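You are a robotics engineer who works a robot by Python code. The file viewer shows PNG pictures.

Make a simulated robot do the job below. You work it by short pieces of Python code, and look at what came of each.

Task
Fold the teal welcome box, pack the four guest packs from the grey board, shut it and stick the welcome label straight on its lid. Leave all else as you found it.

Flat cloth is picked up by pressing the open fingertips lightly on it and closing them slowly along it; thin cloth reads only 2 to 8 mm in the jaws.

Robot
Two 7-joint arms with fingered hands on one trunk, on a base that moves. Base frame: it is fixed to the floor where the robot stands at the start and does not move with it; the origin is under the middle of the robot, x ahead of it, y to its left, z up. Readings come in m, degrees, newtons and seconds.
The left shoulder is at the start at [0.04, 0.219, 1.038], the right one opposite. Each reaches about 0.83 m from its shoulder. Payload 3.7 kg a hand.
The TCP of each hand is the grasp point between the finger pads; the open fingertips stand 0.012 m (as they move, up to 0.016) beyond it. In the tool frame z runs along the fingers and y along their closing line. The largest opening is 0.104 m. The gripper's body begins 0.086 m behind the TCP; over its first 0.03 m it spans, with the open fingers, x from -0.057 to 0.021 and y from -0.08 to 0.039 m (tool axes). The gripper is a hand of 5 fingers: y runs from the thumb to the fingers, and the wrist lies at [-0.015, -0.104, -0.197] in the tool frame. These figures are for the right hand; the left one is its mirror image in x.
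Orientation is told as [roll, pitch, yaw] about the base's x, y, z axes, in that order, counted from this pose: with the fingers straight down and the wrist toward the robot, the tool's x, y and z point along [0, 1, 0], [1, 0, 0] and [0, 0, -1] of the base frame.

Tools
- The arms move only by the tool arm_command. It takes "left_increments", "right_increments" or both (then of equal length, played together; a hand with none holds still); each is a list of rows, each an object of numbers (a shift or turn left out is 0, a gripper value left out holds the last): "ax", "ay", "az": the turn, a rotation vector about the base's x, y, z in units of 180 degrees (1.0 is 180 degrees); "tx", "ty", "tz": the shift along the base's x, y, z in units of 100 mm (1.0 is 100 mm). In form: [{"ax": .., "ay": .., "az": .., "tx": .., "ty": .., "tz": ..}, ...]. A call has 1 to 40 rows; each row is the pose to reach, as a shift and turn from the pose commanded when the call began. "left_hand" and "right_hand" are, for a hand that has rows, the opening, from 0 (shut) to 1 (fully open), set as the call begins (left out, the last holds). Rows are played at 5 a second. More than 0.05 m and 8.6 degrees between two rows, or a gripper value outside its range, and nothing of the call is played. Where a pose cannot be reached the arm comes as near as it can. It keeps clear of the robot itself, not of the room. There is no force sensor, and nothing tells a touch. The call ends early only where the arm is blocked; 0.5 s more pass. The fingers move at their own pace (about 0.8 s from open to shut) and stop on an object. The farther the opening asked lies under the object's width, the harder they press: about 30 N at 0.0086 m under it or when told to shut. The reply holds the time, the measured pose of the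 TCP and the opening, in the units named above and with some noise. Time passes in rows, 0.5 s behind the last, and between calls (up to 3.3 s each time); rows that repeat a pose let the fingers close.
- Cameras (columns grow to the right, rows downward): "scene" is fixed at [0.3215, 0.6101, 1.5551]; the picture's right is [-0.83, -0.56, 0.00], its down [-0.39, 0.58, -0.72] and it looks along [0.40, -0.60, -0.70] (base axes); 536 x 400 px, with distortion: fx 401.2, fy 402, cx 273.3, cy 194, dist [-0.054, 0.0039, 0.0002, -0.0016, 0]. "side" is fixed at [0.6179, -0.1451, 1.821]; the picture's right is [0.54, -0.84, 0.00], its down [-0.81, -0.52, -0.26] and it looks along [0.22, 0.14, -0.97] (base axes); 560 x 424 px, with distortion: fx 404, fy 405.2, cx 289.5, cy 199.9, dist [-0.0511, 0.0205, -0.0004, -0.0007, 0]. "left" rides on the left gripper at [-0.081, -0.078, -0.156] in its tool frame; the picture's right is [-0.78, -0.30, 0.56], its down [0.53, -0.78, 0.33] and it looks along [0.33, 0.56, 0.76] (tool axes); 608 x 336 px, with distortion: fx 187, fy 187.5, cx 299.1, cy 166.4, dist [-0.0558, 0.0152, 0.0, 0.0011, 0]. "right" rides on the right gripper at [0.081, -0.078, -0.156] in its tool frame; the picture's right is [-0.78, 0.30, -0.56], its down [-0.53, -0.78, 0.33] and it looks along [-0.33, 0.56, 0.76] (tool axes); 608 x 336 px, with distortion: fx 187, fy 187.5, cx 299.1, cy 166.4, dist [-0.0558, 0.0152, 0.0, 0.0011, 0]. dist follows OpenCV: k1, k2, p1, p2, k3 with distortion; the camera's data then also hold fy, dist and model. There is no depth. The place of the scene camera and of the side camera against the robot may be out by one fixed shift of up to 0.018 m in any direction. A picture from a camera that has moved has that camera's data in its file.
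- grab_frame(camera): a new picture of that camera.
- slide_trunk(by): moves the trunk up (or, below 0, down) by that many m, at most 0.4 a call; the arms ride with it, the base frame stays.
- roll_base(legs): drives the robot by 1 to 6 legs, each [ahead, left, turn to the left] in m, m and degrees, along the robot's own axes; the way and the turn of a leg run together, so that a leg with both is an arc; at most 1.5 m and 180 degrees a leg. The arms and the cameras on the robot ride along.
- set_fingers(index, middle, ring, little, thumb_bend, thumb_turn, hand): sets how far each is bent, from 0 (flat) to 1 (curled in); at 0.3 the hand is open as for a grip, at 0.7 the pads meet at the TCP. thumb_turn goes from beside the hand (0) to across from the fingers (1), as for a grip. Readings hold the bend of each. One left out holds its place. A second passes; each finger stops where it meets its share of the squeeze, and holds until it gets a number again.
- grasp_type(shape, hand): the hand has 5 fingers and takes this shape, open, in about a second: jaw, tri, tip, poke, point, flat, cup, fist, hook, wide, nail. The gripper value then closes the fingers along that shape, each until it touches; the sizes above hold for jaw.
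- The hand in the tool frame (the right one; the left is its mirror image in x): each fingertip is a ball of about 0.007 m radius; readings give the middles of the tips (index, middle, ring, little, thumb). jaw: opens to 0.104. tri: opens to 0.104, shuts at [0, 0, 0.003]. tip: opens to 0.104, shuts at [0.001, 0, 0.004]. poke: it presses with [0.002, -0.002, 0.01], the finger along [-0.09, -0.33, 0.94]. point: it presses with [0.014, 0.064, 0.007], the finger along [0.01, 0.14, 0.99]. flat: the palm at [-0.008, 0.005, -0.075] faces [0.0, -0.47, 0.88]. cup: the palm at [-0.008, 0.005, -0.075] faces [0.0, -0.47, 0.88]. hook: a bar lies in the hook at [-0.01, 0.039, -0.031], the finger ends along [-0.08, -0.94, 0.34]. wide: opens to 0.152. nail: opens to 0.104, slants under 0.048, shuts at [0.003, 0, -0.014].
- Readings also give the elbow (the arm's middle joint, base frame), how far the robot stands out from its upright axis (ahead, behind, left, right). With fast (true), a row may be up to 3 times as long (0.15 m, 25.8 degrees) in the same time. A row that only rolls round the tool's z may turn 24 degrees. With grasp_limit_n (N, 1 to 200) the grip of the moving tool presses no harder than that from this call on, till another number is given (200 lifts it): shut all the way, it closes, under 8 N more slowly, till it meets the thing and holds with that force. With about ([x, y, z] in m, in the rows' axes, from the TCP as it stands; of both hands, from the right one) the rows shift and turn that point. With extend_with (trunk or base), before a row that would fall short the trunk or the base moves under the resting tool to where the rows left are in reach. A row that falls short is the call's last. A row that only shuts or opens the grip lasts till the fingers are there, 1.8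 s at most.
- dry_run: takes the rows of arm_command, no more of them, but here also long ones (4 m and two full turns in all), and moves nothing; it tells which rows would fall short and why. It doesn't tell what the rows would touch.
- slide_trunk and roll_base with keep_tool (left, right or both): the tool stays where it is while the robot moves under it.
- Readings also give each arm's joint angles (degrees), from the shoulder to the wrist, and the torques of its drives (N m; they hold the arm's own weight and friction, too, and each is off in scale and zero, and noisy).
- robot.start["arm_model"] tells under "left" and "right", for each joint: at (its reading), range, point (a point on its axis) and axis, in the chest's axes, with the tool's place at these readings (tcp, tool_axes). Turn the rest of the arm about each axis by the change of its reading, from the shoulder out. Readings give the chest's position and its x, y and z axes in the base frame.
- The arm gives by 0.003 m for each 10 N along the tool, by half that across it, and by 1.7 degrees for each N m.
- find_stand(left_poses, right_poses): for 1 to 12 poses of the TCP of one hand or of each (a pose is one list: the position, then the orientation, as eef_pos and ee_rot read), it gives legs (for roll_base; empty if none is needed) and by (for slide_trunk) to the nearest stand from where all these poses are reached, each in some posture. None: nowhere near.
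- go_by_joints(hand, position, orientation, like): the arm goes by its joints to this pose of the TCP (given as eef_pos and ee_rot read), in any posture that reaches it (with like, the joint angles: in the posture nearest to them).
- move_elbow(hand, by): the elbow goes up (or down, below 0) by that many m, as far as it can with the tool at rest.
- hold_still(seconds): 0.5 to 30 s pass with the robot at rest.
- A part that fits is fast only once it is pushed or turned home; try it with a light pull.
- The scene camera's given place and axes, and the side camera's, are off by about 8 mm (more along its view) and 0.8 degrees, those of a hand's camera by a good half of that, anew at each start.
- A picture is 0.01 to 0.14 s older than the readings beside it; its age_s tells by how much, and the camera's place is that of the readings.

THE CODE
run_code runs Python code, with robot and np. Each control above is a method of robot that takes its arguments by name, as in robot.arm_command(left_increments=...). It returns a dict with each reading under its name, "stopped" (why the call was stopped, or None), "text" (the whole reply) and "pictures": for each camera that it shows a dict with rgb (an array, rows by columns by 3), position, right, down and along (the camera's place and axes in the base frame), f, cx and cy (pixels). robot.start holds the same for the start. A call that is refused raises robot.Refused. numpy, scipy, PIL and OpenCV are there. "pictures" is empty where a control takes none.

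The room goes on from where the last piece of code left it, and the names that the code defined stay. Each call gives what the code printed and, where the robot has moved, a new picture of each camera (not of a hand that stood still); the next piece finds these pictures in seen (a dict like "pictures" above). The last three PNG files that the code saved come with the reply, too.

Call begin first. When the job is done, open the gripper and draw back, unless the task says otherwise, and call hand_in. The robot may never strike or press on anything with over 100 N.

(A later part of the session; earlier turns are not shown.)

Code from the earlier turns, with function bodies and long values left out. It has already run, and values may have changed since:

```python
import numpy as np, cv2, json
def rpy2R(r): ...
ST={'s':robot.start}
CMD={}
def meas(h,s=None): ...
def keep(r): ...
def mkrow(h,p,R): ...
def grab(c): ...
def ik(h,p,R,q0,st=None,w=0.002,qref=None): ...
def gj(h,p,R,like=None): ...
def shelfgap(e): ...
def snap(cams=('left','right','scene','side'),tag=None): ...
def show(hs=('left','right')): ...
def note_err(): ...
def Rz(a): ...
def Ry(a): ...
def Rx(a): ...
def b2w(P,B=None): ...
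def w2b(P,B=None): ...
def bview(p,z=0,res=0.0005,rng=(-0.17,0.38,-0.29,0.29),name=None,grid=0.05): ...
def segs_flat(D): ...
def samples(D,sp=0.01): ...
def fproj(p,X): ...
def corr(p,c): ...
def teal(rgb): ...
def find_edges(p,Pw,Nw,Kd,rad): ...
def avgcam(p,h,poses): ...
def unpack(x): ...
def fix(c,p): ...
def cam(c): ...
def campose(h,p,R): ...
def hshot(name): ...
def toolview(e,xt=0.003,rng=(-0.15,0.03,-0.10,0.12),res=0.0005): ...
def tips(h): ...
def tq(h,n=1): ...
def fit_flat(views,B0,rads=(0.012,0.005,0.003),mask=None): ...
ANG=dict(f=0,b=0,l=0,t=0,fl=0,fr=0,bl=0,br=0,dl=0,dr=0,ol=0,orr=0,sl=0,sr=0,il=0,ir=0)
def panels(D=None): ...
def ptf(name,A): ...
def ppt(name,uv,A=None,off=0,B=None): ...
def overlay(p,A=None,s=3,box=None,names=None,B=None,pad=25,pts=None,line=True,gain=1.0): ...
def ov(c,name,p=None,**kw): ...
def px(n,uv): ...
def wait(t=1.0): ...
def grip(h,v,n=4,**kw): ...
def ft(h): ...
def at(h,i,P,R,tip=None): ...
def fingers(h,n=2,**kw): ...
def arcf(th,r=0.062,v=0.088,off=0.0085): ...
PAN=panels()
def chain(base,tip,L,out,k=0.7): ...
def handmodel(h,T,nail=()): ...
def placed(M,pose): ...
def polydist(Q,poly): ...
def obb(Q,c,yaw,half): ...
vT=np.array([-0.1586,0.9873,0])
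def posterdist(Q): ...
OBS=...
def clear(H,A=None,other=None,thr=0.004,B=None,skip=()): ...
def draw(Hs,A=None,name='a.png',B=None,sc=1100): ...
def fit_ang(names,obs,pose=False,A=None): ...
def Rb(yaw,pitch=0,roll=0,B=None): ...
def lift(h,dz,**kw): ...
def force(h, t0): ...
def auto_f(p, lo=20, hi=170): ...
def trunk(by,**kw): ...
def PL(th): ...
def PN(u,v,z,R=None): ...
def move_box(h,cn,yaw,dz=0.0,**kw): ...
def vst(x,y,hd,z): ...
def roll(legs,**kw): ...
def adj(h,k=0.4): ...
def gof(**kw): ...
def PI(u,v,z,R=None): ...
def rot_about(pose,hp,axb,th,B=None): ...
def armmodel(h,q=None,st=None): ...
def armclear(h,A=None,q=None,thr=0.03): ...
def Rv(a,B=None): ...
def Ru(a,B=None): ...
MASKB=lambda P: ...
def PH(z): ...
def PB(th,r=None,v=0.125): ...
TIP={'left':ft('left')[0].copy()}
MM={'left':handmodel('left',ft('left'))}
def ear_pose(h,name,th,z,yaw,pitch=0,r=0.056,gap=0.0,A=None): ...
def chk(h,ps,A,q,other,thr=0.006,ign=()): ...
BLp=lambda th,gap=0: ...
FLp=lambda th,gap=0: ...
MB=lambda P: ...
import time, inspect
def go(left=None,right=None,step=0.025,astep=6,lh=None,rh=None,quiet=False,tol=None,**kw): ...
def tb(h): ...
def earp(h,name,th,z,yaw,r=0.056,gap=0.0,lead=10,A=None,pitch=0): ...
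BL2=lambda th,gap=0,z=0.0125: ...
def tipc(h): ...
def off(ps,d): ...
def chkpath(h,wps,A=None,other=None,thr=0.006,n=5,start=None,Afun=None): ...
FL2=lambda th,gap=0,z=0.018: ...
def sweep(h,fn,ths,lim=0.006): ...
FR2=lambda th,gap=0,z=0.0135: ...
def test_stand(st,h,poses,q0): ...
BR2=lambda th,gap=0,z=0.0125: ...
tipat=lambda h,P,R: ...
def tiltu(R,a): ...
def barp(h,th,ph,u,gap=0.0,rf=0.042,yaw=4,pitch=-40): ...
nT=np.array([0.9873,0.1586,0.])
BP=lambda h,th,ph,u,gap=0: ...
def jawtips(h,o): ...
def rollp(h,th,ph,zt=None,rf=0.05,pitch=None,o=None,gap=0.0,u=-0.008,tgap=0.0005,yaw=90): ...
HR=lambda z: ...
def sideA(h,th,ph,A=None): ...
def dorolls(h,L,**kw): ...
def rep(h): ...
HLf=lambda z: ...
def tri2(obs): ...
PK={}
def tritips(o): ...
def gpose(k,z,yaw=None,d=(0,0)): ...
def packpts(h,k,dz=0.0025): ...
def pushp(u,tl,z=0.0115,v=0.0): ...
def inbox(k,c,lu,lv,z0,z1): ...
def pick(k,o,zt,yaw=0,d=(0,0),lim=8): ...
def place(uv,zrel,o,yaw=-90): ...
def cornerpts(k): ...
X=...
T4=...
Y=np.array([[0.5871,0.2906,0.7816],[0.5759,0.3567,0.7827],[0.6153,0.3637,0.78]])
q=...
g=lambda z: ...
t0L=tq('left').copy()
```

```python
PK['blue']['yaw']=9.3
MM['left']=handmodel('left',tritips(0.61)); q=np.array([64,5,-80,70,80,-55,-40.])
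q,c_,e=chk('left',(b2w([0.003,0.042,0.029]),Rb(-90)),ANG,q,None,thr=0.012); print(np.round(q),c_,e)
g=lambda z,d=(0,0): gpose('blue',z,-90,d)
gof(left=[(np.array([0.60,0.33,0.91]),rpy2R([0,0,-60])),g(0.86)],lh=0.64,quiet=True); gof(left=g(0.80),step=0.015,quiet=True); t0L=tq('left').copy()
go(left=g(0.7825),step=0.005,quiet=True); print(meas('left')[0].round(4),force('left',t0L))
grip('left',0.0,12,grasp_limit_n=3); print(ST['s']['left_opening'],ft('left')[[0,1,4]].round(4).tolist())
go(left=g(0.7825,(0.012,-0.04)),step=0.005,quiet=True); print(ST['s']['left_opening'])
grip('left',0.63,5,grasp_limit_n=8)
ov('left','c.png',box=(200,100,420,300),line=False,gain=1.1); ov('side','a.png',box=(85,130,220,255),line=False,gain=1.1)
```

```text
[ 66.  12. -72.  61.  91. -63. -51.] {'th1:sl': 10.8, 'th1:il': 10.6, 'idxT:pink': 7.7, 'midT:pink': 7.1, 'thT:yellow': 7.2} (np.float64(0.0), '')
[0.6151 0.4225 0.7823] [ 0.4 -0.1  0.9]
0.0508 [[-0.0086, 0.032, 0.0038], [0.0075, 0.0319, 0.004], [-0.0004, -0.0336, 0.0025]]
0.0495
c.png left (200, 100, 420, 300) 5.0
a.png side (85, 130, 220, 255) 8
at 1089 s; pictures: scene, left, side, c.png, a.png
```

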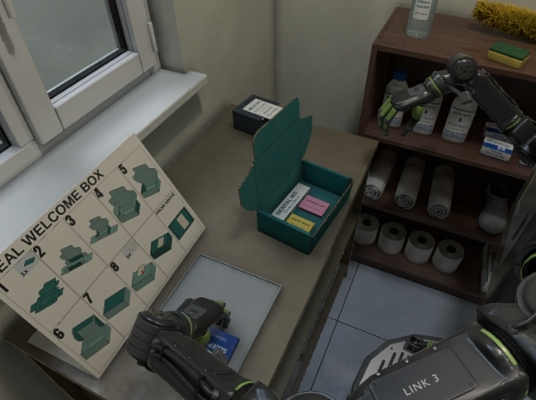

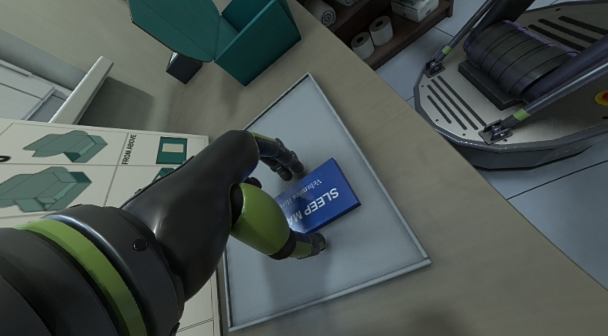

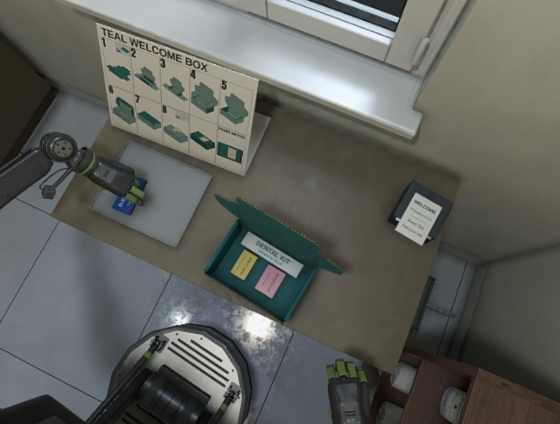

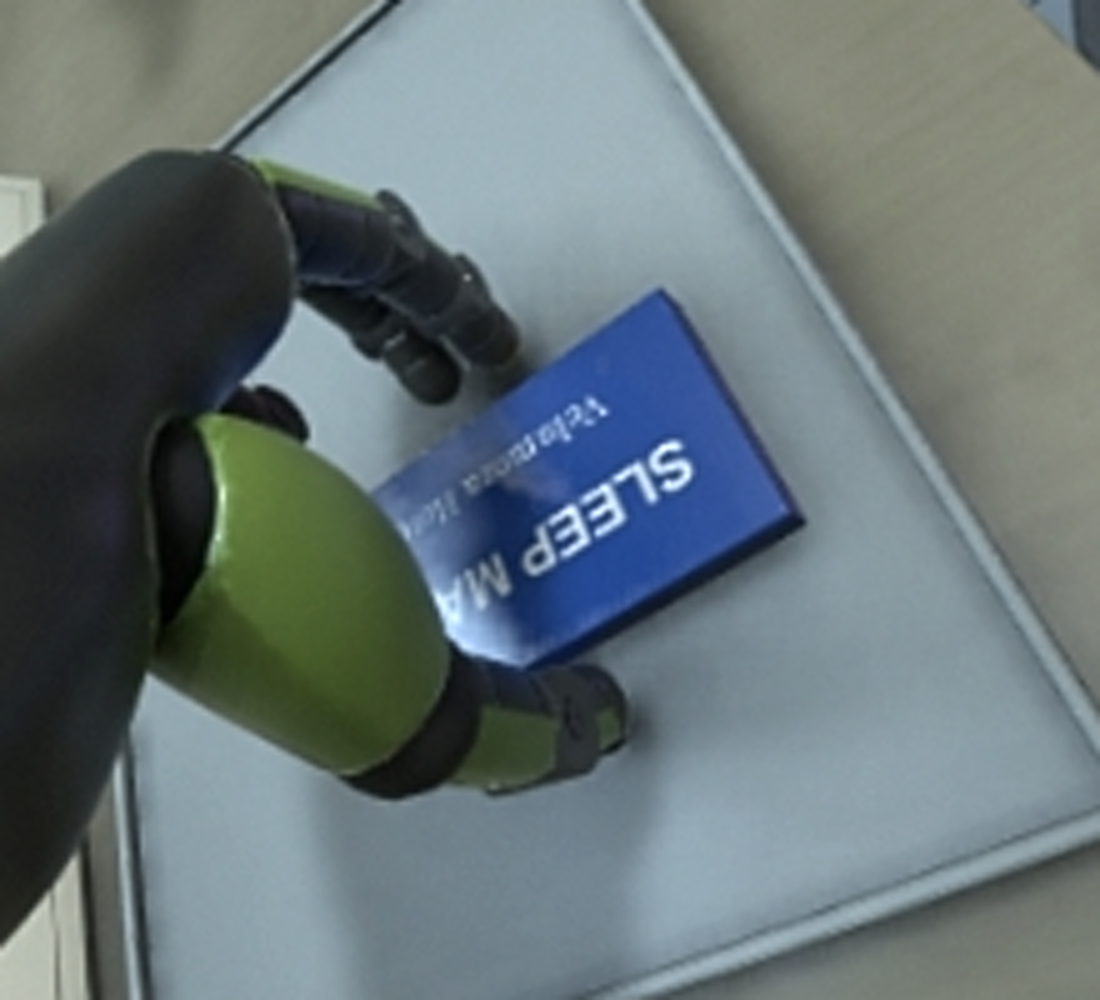

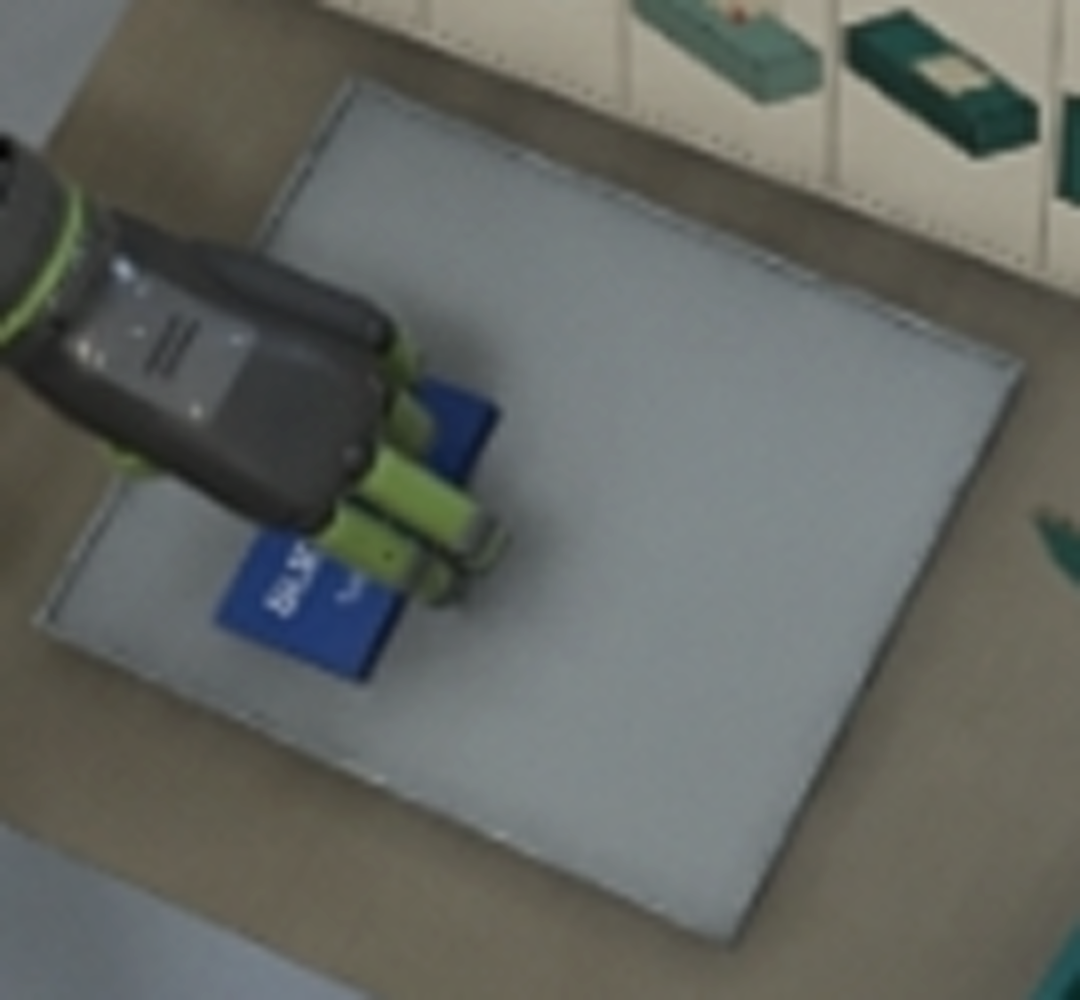

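```python
t0L=tq('left').copy(); go(left=g(0.7778,(0.012,-0.04)),step=0.004,quiet=True); print(meas('left')[0].round(4),force('left',t0L))
grip('left',0.0,10,grasp_limit_n=8); lift('left',0.03,step=0.008); print(ST['s']['left_opening'],ft('left')[[0,1,4]].round(4).tolist())
ov('left','c.png',box=(200,100,420,300),line=False,gain=1.1)
assert 0.046<ST['s']['left_opening']<0.056
place((0.003,0.043),0.029,0.61)
inbox('blue',(0.003,0.043),0.102,0.053,0.016,0.030)
ov('side','b.png',pts=cornerpts('blue')); ov('left','a.png',box=(300,20,460,210),line=False)
```

```text
[0.6314 0.3862 0.7782] [-0.2  0.5 -0. ]
0.0484 [[-0.0087, 0.0298, 0.0038], [0.008, 0.0297, 0.0037], [-0.0003, -0.0343, 0.003]]
c.png left (200, 100, 420, 300) 5.0
opening 0.0475
0.033 [1.2 0.8 0.3] [0.0037 0.0413 0.0328]
0.029 [0.6 0.3 0.2] [0.0036 0.0434 0.0298]
b.png side (178, 168, 369, 347) 5.6
a.png left (300, 20, 460, 210) 5.3
at 1109 s; pictures: scene, left, side, c.png, b.png, a.png
```

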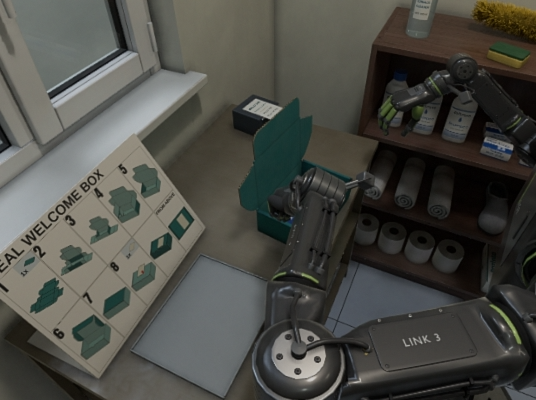

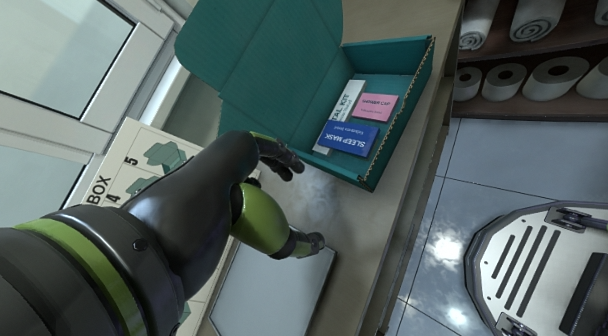

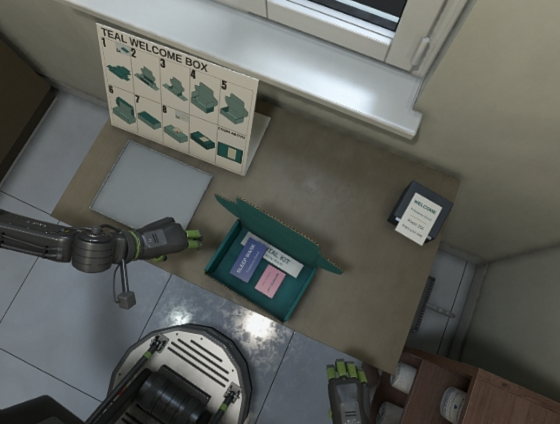

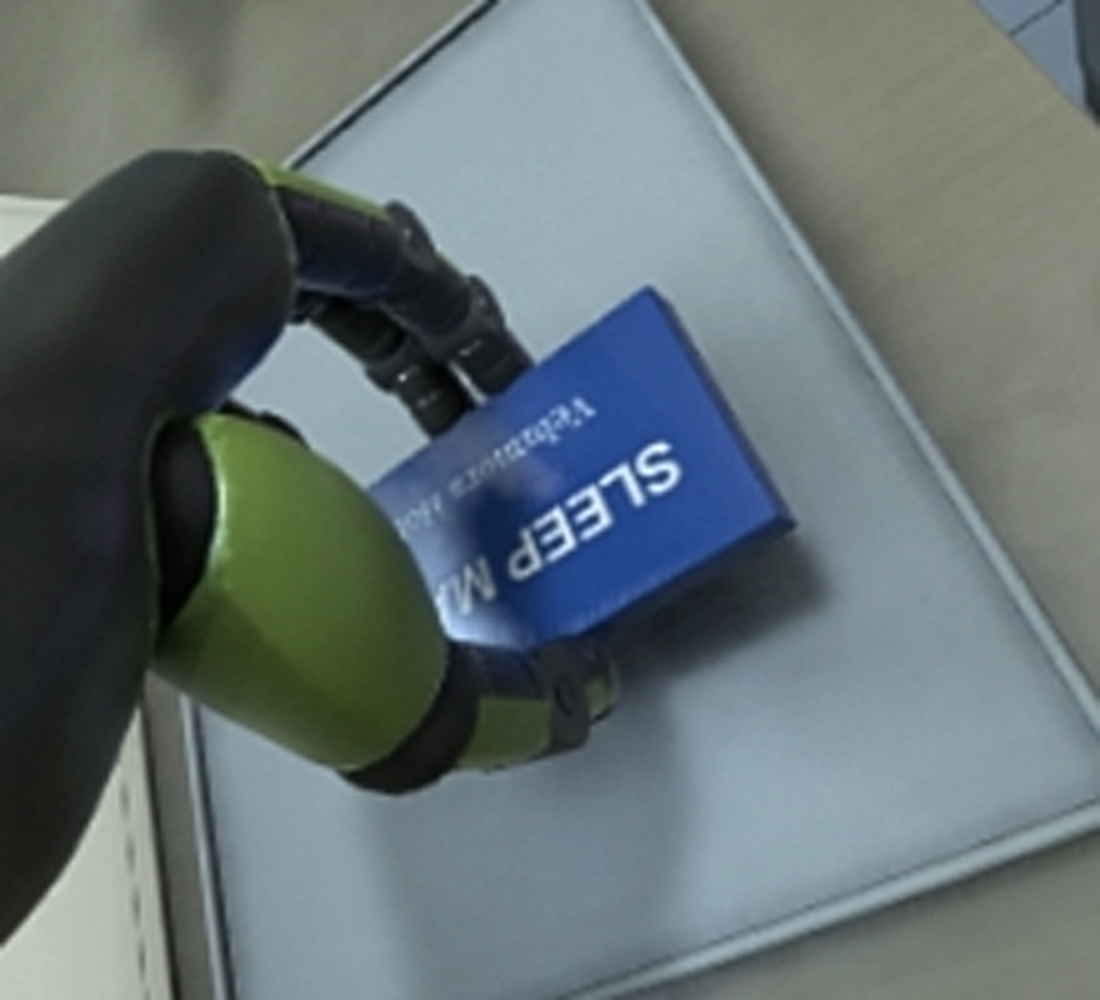

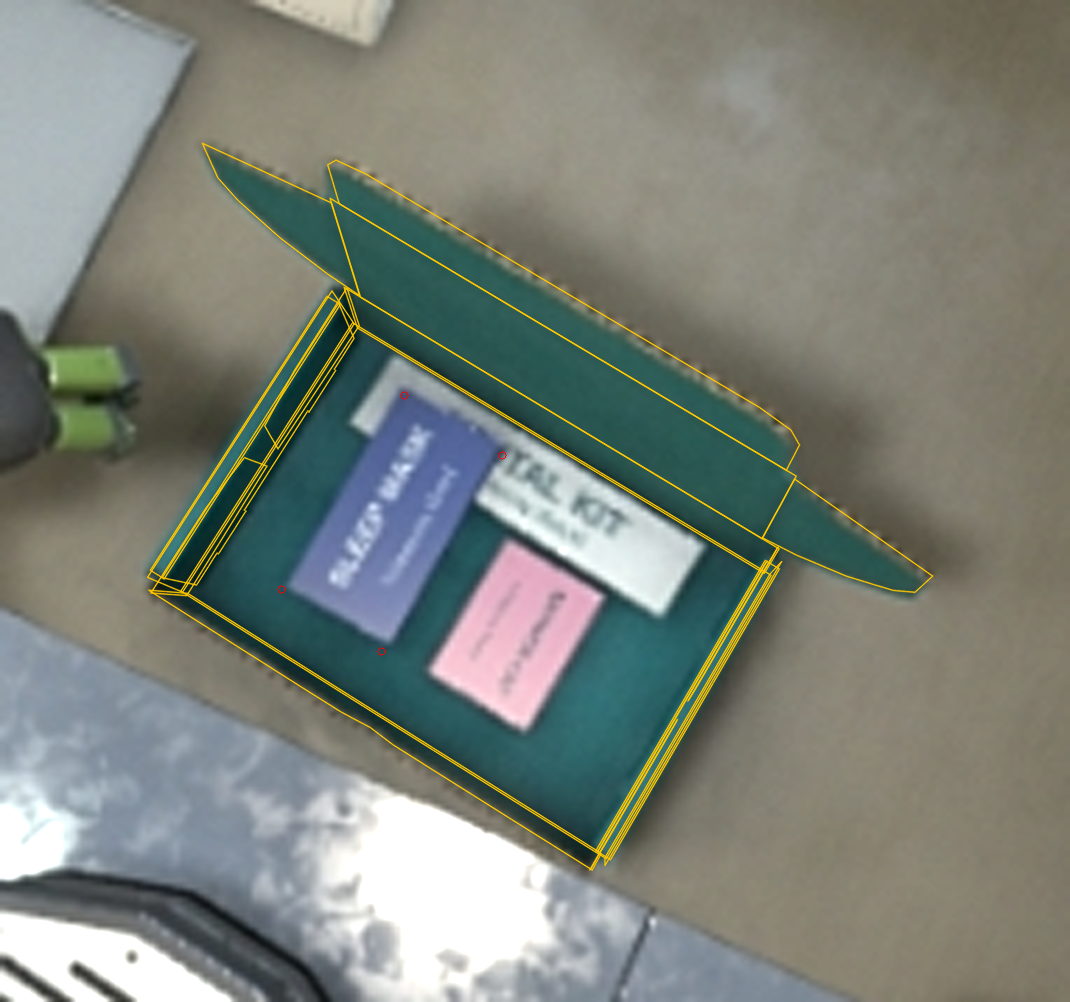

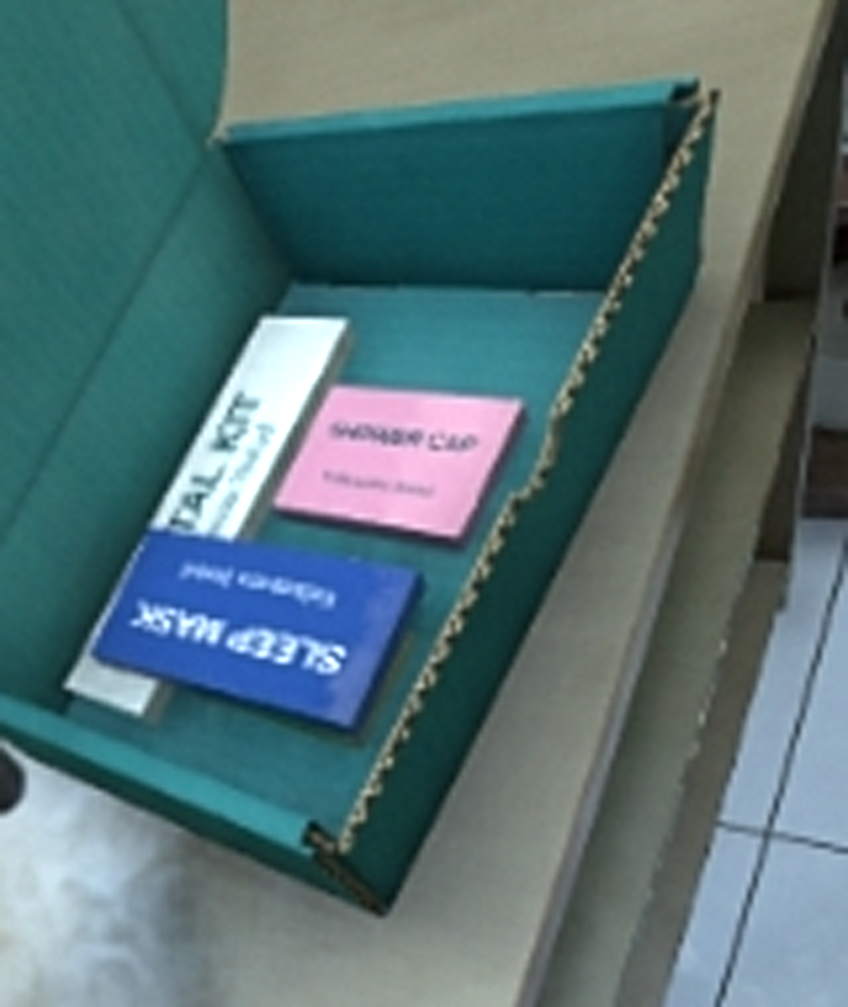

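```python
print(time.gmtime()[3:5])
inbox('blue',(0.006,0.042),0.102,0.053,0.016,0.030); inbox('yellow',(-0.009,0.049),0.067,0.039,0,0.016); inbox('pink',(-0.0105,-0.030),0.069,0.049,0,0.013)
gof(left=(b2w([-0.04,0.27,0.13]),Rb(-50,-30)),grasp_limit_n=200,quiet=True)
keep(robot.grasp_type(shape='point',hand='left')); print(fingers('left',3,index=0.0,middle=1,ring=1,little=1).round(4))
TIP['left']=ft('left')[0].copy(); MM['left']=handmodel('left',ft('left'))
def dustA(h,th,lam,b=None):
    b=float(np.clip(86+lam*0.4,85,90)) if b is None else b
    return dict(ANG,b=b,l=lam-(b-86),**{('dl' if h=='left' else 'dr'):th})
def dustp(h,th,lam,gap=0.0,rho=0.044,s_=0.064,yaw=60,pitch=-35):
    sg=1 if h=='left' else -1; nm='dl' if sg>0 else 'dr'; A=dustA(h,th,lam); R=Rb(-sg*yaw,pitch)
    for it in range(6):
        if it==0: g=0.0
        P=ppt(nm,[(0.1447+s_,sg*(0.1027+rho))],A,-0.0092-g)[0]; ps=at(h,0,P,R,TIP[h])
        c=clear(placed(MM[h],ps),A,thr=0.004,skip=[k for k in list(PAN)+list(OBS) if k!=nm]); m=min([v for k,v in c.items() if k.startswith('idx')]+[0.0])
        if m>-0.3: break
        g+=-m/1000
    P=ppt(nm,[(0.1447+s_,sg*(0.1027+rho))],A,-0.0092-g-gap)[0]; return at(h,0,P,R,TIP[h])
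DSEQ=[(0,0),(10,7),(22,12),(35,14),(50,14),(65,12),(80,8),(92,3),(104,-3),(114,-7),(122,-10)]
HRb=lambda z:(b2w([0.0,0.028,0.030+z]),Rb(6,-0.7)); MM['right']=handmodel('right',jawtips('right',0.55)); oth=placed(MM['right'],HRb(0.0095))
print(chk('right',HRb(0.0095),ANG,np.array([26,21,-33,102,19,-77,23.]),None,thr=0.008))
q=np.array(ST['s']['left_joint angles'])
for th,lam in DSEQ:
    A=dustA('left',th,lam); q,c_,e=chk('left',dustp('left',th,lam),A,q,oth,thr=0.008); print(th,lam,np.round(q).astype(int),c_,round(e[0],4),clear(oth,A,thr=0.005,skip=list(OBS)))
```

```text
(3, 16)
[[-0.0118  0.0958 -0.0237]
 [ 0.0102 -0.0069 -0.0572]
 [ 0.0252 -0.0101 -0.0625]
 [ 0.0371 -0.0104 -0.0663]
 [-0.0178  0.0297 -0.0258]]
(array([ 33.1915,   9.0078, -37.5975,  97.5682,   7.657 , -86.119 ,  32.8472]), {'mid1:b': 7.5, 'mid2:b': 7.5, 'mid1:l': 7.5, 'mid2:l': 7.5, 'idxT:blue': -0.9, 'mid2:blue': 5.5, 'midT:blue': -1.5, 'rngT:blue': 7.6, 'thT:blue': -1.0}, (np.float64(0.0), np.float64(0.252)))
0 0 [ 54  39 -65  66 139 -36 -84] {'idx1:dl': 5.6, 'idx2:dl': -0.2, 'idxT:dl': 6.6} 0.0 {}
10 7 [ 51  44 -66  74 139 -32 -82] {'idx2:dl': -0.1, 'idxT:dl': 3.4} 0.0 {'mid1:b': 4.0, 'mid2:b': 4.0, 'mid1:l': 3.9, 'mid2:l': 3.9}
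22 12 [ 49  47 -66  81 139 -29 -81] {'idx2:dl': -0.1, 'idxT:dl': 0.7} 0.0 {'mid1:b': 2.5, 'mid2:b': 2.5, 'mid1:l': 2.3, 'mid2:l': 2.3}
35 14 [ 48  49 -67  84 138 -26 -81] {'idx2:dl': 2.2, 'idxT:dl': 0.2} 0.0 {'mid1:b': 2.5, 'mid2:b': 2.5, 'mid1:l': 2.2, 'mid2:l': 2.2}
50 14 [ 48  49 -68  87 138 -24 -80] {'idx2:dl': 4.9, 'idxT:dl': 0.2} 0.0 {'mid1:b': 2.5, 'mid2:b': 2.5, 'mid1:l': 2.2, 'mid2:l': 2.2}
65 12 [ 48  49 -69  89 137 -22 -79] {'idx2:dl': 7.2, 'idxT:dl': 0.2} 0.0 {'mid1:b': 2.5, 'mid2:b': 2.5, 'mid1:l': 2.3, 'mid2:l': 2.3}
80 8 [ 49  49 -71  89 136 -21 -77] {'idxT:dl': 0.2} 0.0 {'mid1:b': 3.5, 'mid2:b': 3.5, 'mid1:l': 3.4, 'mid2:l': 3.4}
92 3 [ 51  48 -72  89 135 -20 -76] {'idxT:dl': 0.2} 0.0 {}
104 -3 [ 53  46 -74  87 135 -20 -74] {'idxT:dl': 0.2} 0.0 {}
114 -7 [ 55  44 -75  86 134 -19 -73] {'idxT:dl': 0.2} 0.0 {}
122 -10 [ 55  43 -75  85 134 -19 -73] {'idxT:dl': 0.2} 0.0 {}
at 1116 s; pictures: scene, left, side
```

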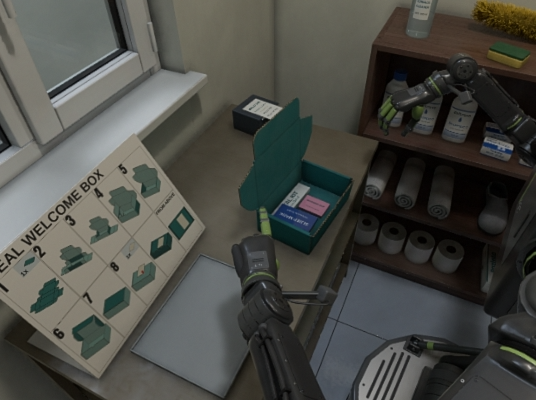

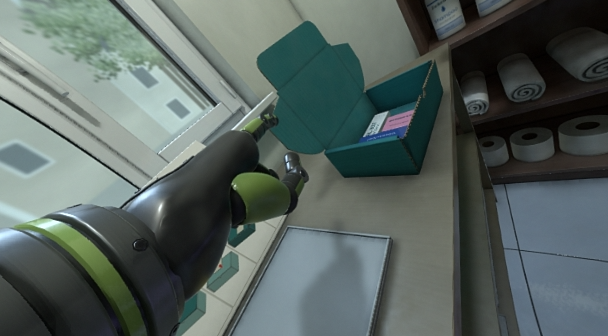

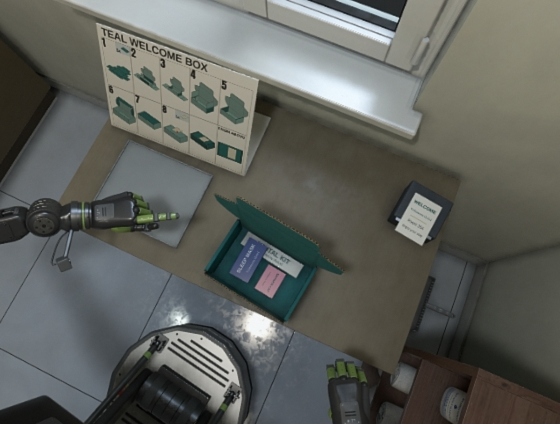

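```python
import inspect
ov('side','a.png'); ov('scene','b.png')
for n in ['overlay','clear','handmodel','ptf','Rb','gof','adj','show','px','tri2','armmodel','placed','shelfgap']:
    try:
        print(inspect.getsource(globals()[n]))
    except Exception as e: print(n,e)
print(PAN)
print(OBS)
```

```text
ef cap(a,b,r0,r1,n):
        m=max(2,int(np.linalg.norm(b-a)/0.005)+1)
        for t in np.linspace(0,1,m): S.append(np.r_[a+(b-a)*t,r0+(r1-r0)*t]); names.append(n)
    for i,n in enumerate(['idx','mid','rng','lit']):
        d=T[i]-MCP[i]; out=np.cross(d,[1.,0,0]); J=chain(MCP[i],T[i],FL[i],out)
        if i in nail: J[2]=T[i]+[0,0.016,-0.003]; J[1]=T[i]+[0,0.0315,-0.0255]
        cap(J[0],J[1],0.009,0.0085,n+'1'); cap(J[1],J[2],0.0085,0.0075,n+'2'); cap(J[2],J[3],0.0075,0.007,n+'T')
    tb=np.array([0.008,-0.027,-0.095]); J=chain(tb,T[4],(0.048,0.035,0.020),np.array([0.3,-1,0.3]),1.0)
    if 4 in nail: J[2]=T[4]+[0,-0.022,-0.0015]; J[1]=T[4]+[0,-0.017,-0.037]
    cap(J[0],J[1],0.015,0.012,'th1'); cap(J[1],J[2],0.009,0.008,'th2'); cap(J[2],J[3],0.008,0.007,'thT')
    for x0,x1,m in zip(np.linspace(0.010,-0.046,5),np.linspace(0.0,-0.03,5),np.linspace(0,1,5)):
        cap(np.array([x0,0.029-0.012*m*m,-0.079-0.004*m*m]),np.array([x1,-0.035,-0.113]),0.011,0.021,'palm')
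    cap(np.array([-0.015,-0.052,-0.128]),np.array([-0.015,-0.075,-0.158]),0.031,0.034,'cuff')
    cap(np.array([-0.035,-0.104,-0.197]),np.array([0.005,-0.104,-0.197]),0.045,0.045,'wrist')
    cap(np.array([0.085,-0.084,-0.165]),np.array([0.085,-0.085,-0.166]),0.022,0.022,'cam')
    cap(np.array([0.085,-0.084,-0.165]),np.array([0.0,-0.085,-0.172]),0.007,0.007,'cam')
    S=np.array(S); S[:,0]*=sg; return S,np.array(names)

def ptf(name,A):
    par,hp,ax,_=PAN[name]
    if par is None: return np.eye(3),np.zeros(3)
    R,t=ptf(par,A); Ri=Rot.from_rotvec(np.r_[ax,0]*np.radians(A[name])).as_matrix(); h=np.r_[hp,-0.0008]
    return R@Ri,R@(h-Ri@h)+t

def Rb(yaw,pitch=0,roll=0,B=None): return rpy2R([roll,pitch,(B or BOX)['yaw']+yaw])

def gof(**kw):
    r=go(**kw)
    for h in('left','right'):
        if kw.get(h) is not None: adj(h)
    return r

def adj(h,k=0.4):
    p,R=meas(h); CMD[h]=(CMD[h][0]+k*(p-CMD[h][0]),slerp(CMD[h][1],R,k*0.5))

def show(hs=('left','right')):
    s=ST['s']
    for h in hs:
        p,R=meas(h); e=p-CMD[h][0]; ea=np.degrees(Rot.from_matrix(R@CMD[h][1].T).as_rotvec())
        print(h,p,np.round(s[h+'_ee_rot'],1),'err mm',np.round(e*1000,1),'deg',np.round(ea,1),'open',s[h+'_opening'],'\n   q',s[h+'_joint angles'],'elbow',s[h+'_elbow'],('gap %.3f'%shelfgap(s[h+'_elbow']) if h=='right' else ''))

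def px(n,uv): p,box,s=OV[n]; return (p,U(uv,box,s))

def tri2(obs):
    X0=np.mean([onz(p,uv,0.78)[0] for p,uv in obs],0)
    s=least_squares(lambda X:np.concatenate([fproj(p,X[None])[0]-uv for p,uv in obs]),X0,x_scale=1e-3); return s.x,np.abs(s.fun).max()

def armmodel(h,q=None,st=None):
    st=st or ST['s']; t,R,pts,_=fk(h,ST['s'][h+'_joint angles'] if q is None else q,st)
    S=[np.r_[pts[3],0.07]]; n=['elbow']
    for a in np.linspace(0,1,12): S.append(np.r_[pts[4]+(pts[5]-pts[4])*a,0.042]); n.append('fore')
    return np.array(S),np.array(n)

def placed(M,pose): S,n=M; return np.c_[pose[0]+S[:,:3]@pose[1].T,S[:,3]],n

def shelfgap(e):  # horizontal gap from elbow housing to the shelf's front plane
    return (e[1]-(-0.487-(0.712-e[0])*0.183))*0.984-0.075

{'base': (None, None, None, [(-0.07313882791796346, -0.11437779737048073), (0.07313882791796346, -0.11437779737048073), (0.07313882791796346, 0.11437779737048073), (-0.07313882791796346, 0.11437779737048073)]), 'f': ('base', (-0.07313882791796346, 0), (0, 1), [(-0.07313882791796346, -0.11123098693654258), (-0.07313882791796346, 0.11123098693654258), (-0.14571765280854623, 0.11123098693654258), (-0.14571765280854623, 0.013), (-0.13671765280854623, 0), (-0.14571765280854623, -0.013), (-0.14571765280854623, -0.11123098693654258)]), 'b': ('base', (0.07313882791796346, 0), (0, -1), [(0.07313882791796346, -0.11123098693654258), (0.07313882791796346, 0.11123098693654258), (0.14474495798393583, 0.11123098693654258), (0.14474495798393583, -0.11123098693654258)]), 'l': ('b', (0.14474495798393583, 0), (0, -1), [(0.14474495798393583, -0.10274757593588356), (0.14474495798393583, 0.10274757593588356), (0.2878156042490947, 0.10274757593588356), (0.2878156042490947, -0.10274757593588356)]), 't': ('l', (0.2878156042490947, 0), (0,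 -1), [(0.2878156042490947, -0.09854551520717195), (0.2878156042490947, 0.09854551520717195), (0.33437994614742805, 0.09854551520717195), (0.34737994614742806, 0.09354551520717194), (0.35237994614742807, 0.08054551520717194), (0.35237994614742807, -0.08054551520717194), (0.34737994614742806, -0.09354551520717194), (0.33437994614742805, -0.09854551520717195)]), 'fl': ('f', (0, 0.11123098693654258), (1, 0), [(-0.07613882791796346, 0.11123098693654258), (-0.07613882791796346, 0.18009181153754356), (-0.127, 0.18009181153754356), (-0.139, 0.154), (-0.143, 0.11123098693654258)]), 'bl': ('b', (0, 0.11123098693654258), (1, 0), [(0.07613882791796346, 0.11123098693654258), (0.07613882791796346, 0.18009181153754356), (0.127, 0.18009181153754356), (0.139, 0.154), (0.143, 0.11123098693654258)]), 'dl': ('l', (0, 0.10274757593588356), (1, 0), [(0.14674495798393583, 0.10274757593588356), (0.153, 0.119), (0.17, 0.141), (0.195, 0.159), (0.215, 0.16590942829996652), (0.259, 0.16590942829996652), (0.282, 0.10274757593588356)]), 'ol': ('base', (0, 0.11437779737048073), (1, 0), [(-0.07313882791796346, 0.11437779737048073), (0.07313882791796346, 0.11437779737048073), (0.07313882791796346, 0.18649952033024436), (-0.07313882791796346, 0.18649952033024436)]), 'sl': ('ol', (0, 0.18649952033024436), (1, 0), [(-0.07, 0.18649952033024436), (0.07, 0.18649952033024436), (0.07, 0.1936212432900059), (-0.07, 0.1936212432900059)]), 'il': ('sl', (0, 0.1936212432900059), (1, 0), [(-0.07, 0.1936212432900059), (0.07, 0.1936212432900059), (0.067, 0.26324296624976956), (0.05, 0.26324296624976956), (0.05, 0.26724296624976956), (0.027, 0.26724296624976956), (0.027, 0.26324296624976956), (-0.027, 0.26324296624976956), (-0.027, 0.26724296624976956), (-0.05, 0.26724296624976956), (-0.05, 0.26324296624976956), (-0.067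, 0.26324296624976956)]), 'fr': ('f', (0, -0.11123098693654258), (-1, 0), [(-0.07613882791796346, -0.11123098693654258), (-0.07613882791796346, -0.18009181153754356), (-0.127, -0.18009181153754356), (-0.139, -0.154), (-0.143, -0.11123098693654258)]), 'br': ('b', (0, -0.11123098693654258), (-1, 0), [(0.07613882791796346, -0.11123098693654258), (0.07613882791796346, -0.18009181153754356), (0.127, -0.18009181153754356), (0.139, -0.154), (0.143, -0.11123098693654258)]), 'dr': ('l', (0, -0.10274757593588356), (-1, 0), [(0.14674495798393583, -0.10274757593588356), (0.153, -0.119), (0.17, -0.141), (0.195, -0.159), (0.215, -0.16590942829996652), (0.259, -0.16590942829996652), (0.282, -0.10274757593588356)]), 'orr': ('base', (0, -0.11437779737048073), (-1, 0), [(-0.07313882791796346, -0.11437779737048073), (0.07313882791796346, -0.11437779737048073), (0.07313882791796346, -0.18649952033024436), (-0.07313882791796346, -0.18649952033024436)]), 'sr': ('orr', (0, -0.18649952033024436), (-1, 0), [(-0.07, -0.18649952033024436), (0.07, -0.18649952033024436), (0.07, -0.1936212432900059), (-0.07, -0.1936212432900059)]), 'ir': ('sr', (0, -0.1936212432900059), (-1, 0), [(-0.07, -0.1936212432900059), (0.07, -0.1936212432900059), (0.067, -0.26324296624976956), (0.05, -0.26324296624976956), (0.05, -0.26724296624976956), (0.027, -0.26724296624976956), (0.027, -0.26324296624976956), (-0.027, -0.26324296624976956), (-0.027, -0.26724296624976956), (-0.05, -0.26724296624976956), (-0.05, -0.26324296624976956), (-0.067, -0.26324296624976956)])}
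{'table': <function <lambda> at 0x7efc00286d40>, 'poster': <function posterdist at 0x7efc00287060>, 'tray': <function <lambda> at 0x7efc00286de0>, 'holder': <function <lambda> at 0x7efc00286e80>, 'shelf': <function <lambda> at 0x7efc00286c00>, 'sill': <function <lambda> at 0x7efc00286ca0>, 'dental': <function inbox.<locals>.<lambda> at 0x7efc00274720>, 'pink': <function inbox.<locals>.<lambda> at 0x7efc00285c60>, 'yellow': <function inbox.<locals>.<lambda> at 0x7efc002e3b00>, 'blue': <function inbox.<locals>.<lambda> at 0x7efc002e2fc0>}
at 1116 s; pictures: a.png, b.png
```

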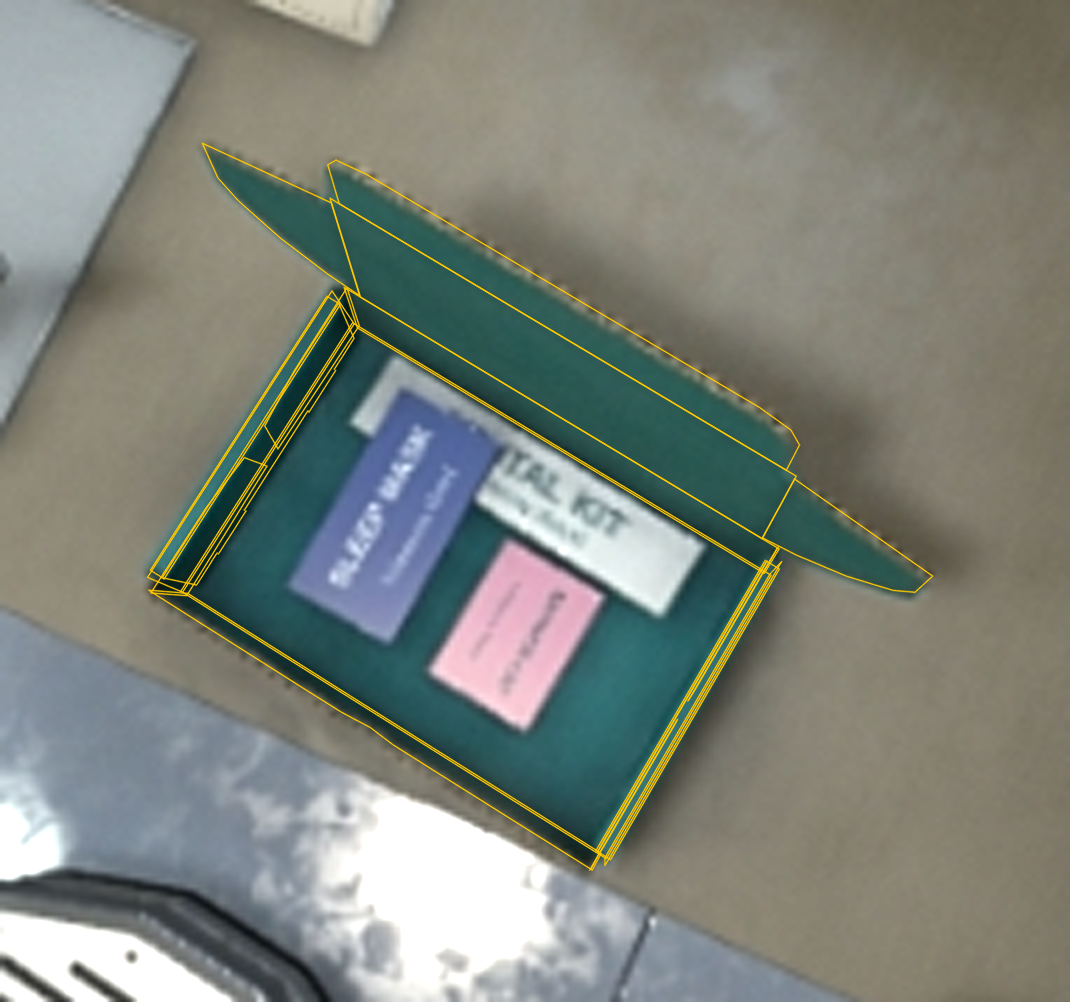

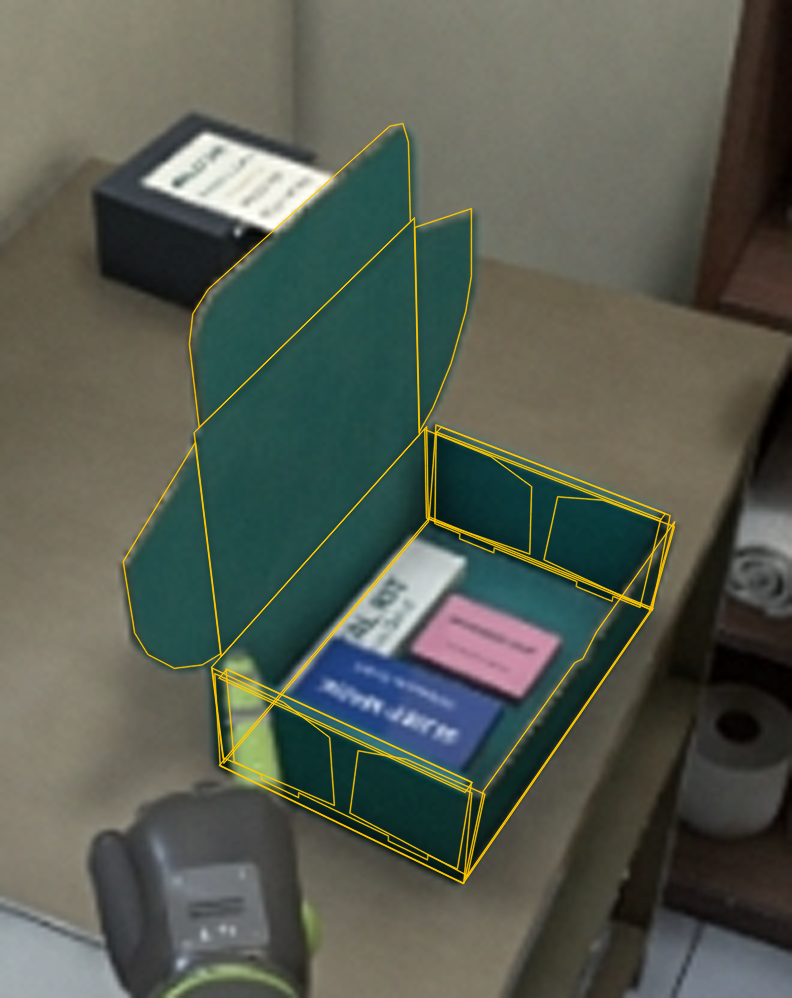

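```python
MM['right']=handmodel('right',jawtips('right',0.55))
wr=[(b2w([-0.10,-0.12,0.17]),Rb(20,-5)),(b2w([-0.02,0.02,0.15]),Rb(6,-0.7)),HRb(0.07),HRb(0.02),HRb(0.0095)]
chkpath('right',wr,other=placed(MM['left'],CMD['left']),thr=0.012)
oth=placed(MM['right'],HRb(0.0095))
p0=dustp('left',0,0,0.014)
print(w2b(p0[0]+p0[1]@TIP['left']))
wl=[off(p0,[-0.06,0.12,0.0]),off(p0,[0.0,0.07,0.0]),p0]
chkpath('left',wl,other=oth,thr=0.015)
DSEQ=[(0,0),(10,7),(22,12),(35,14),(50,14),(65,12),(80,8),(92,3),(104,-3),(114,-7),(122,-10)]
q=np.array(ST['s']['left_joint angles'])
for th,lam in DSEQ:
    ps=dustp('left',th,lam); q,c,e=chk('left',ps,dustA('left',th,lam),q,oth,thr=0.012); print(th,lam,w2b(ps[0]+ps[1]@TIP['left']).round(4),q.round(),c,e)
```

```text
0 [27, 36, -12, 132, 44, -98, 19] {} ik 0.0 0.118
1 [44, 11, -37, 108, 17, -104, 36] {} ik 0.0 0.236
2 [41, 11, -39, 102, 14, -95, 36] {'mid1:l': 11.8, 'mid2:l': 11.8} ik 0.0 0.239
3 [36, 12, -41, 98, 11, -87, 37] {'mid1:l': 8.3, 'mid2:l': 8.3, 'mid1:b': 11.1, 'mid2:b': 10.8, 'idxT:blue': 9.6, 'midT:blue': 9.0, 'thT:blue': 9.5} ik 0.0 0.237
4 [36, 12, -41, 98, 11, -86, 37] {'mid1:b': 7.5, 'mid2:b': 7.5, 'mid1:l': 7.5, 'mid2:l': 7.5, 'idxT:blue': -0.9, 'midT:blue': -1.5, 'thT:blue': -1.0, 'mid2:blue': 5.5, 'rngT:blue': 7.6, 'idx2:blue': 9.4} ik 0.0 0.237
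[0.118  0.1467 0.132 ]
0 [47, 54, -61, 69, 149, -46, -94] {} ik 0.0 
1 [55, 41, -64, 54, 145, -48, -92] {} ik 0.0 
2 [56, 37, -67, 61, 142, -37, -87] {'idx1:dl': 13.0, 'idx2:dl': 12.6} ik 0.0 
0 0 [0.104  0.1467 0.1329] [ 54.  39. -65.  66. 139. -36. -84.] {'idx1:dl': 5.6, 'idx2:dl': -0.2, 'idxT:dl': 6.6} (np.float64(0.0), '')
10 7 [0.0789 0.1487 0.1351] [ 51.  44. -66.  74. 139. -32. -82.] {'idx1:dl': 8.5, 'idx2:dl': -0.1, 'idxT:dl': 3.4} (np.float64(0.0), '')
22 12 [0.0569 0.1472 0.1331] [ 49.  47. -66.  81. 139. -29. -81.] {'idx1:dl': 10.6, 'idx2:dl': -0.1, 'idxT:dl': 0.7} (np.float64(0.0), '')
35 14 [0.044  0.1436 0.1306] [ 48.  49. -67.  84. 138. -26. -81.] {'idx2:dl': 2.2, 'idxT:dl': 0.2} (np.float64(0.0), '')
50 14 [0.0342 0.1374 0.1289] [ 48.  49. -68.  87. 138. -24. -80.] {'idx2:dl': 4.9, 'idxT:dl': 0.2} (np.float64(0.0), '')
65 12 [0.0283 0.1289 0.1291] [ 48.  49. -69.  89. 137. -22. -79.] {'idx2:dl': 7.2, 'idxT:dl': 0.2} (np.float64(0.0), '')
80 8 [0.028  0.1187 0.1317] [ 49.  49. -71.  89. 136. -21. -77.] {'idx2:dl': 9.1, 'idxT:dl': 0.2} (np.float64(0.0), '')
92 3 [0.0335 0.1096 0.1354] [ 51.  48. -72.  89. 135. -20. -76.] {'idx2:dl': 10.3, 'idxT:dl': 0.2} (np.float64(0.0), '')
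104 -3 [0.0428 0.1003 0.1395] [ 53.  46. -74.  87. 135. -20. -74.] {'idx2:dl': 11.4, 'idxT:dl': 0.2} (np.float64(0.0), '')
114 -7 [0.0488 0.0925 0.1416] [ 55.  44. -75.  86. 134. -19. -73.] {'idxT:dl': 0.2} (np.float64(0.0), '')
122 -10 [0.0544 0.0866 0.1427] [ 55.  43. -75.  85. 134. -19. -73.] {'idxT:dl': 0.2} (np.float64(0.0), '')
at 1116 s; pictures: none, as the robot has not moved
```

```python
go(right=wr[:4],rh=0.55,step=0.025)
t0r=tq('right').copy()
go(right=HRb(0.0095),step=0.005,quiet=True); print(force('right',t0r))
go(right=HRb(0.003),step=0.003,tol=0.018,quiet=True); print(force('right',t0r))
go(right=HRb(-0.001),step=0.003,tol=0.018); print(force('right',t0r))
go(left=wl,step=0.02)
print(tb('left')[0],tipc('left'))
ov('side','a.png'); ov('scene','b.png')
```

```text
right [ 0.6577 -0.0045  0.815 ] [-0.4 -0.9  8. ] err mm [-0.3  0.1  0.6] deg [-0.4 -0.3 -0. ] open 0.0558 
   q [38.0, 13.4, -43.7, 99.0, 12.6, -87.1, 39.1] elbow [0.3776, -0.2402, 0.899] gap 0.228
[ 0.5  0.6 -0.5]
[-0.2 -0.3 -2.6]
right [ 0.6603 -0.0045  0.7982] [-0.1 -0.6  8. ] err mm [2.3 0.1 4.8] deg [-0.1  0.1 -0. ] open 0.0582 
   q [36.8, 13.4, -44.0, 97.0, 12.0, -84.3, 39.0] elbow [0.3712, -0.2411, 0.8944] gap 0.228
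[ 0.7  0.6 -7.9]
left [0.7472 0.1798 0.8217] [ -0.1 -35.1 -58.1] err mm [-0.2  0.4 -0.3] deg [-0.1  0.  -0.2] open 0.051 
   q [52.2, 36.1, -59.6, 61.8, 133.7, -39.5, -82.2] elbow [0.3749, 0.4307, 0.9799] 
[0.1177 0.1472 0.1318] [0.118  0.1467 0.132 ]
a.png side (178, 168, 369, 347) 5.6
b.png scene (213, 71, 378, 279) 4.8
at 1127 s; pictures: scene, right, left, side, a.png, b.png
```

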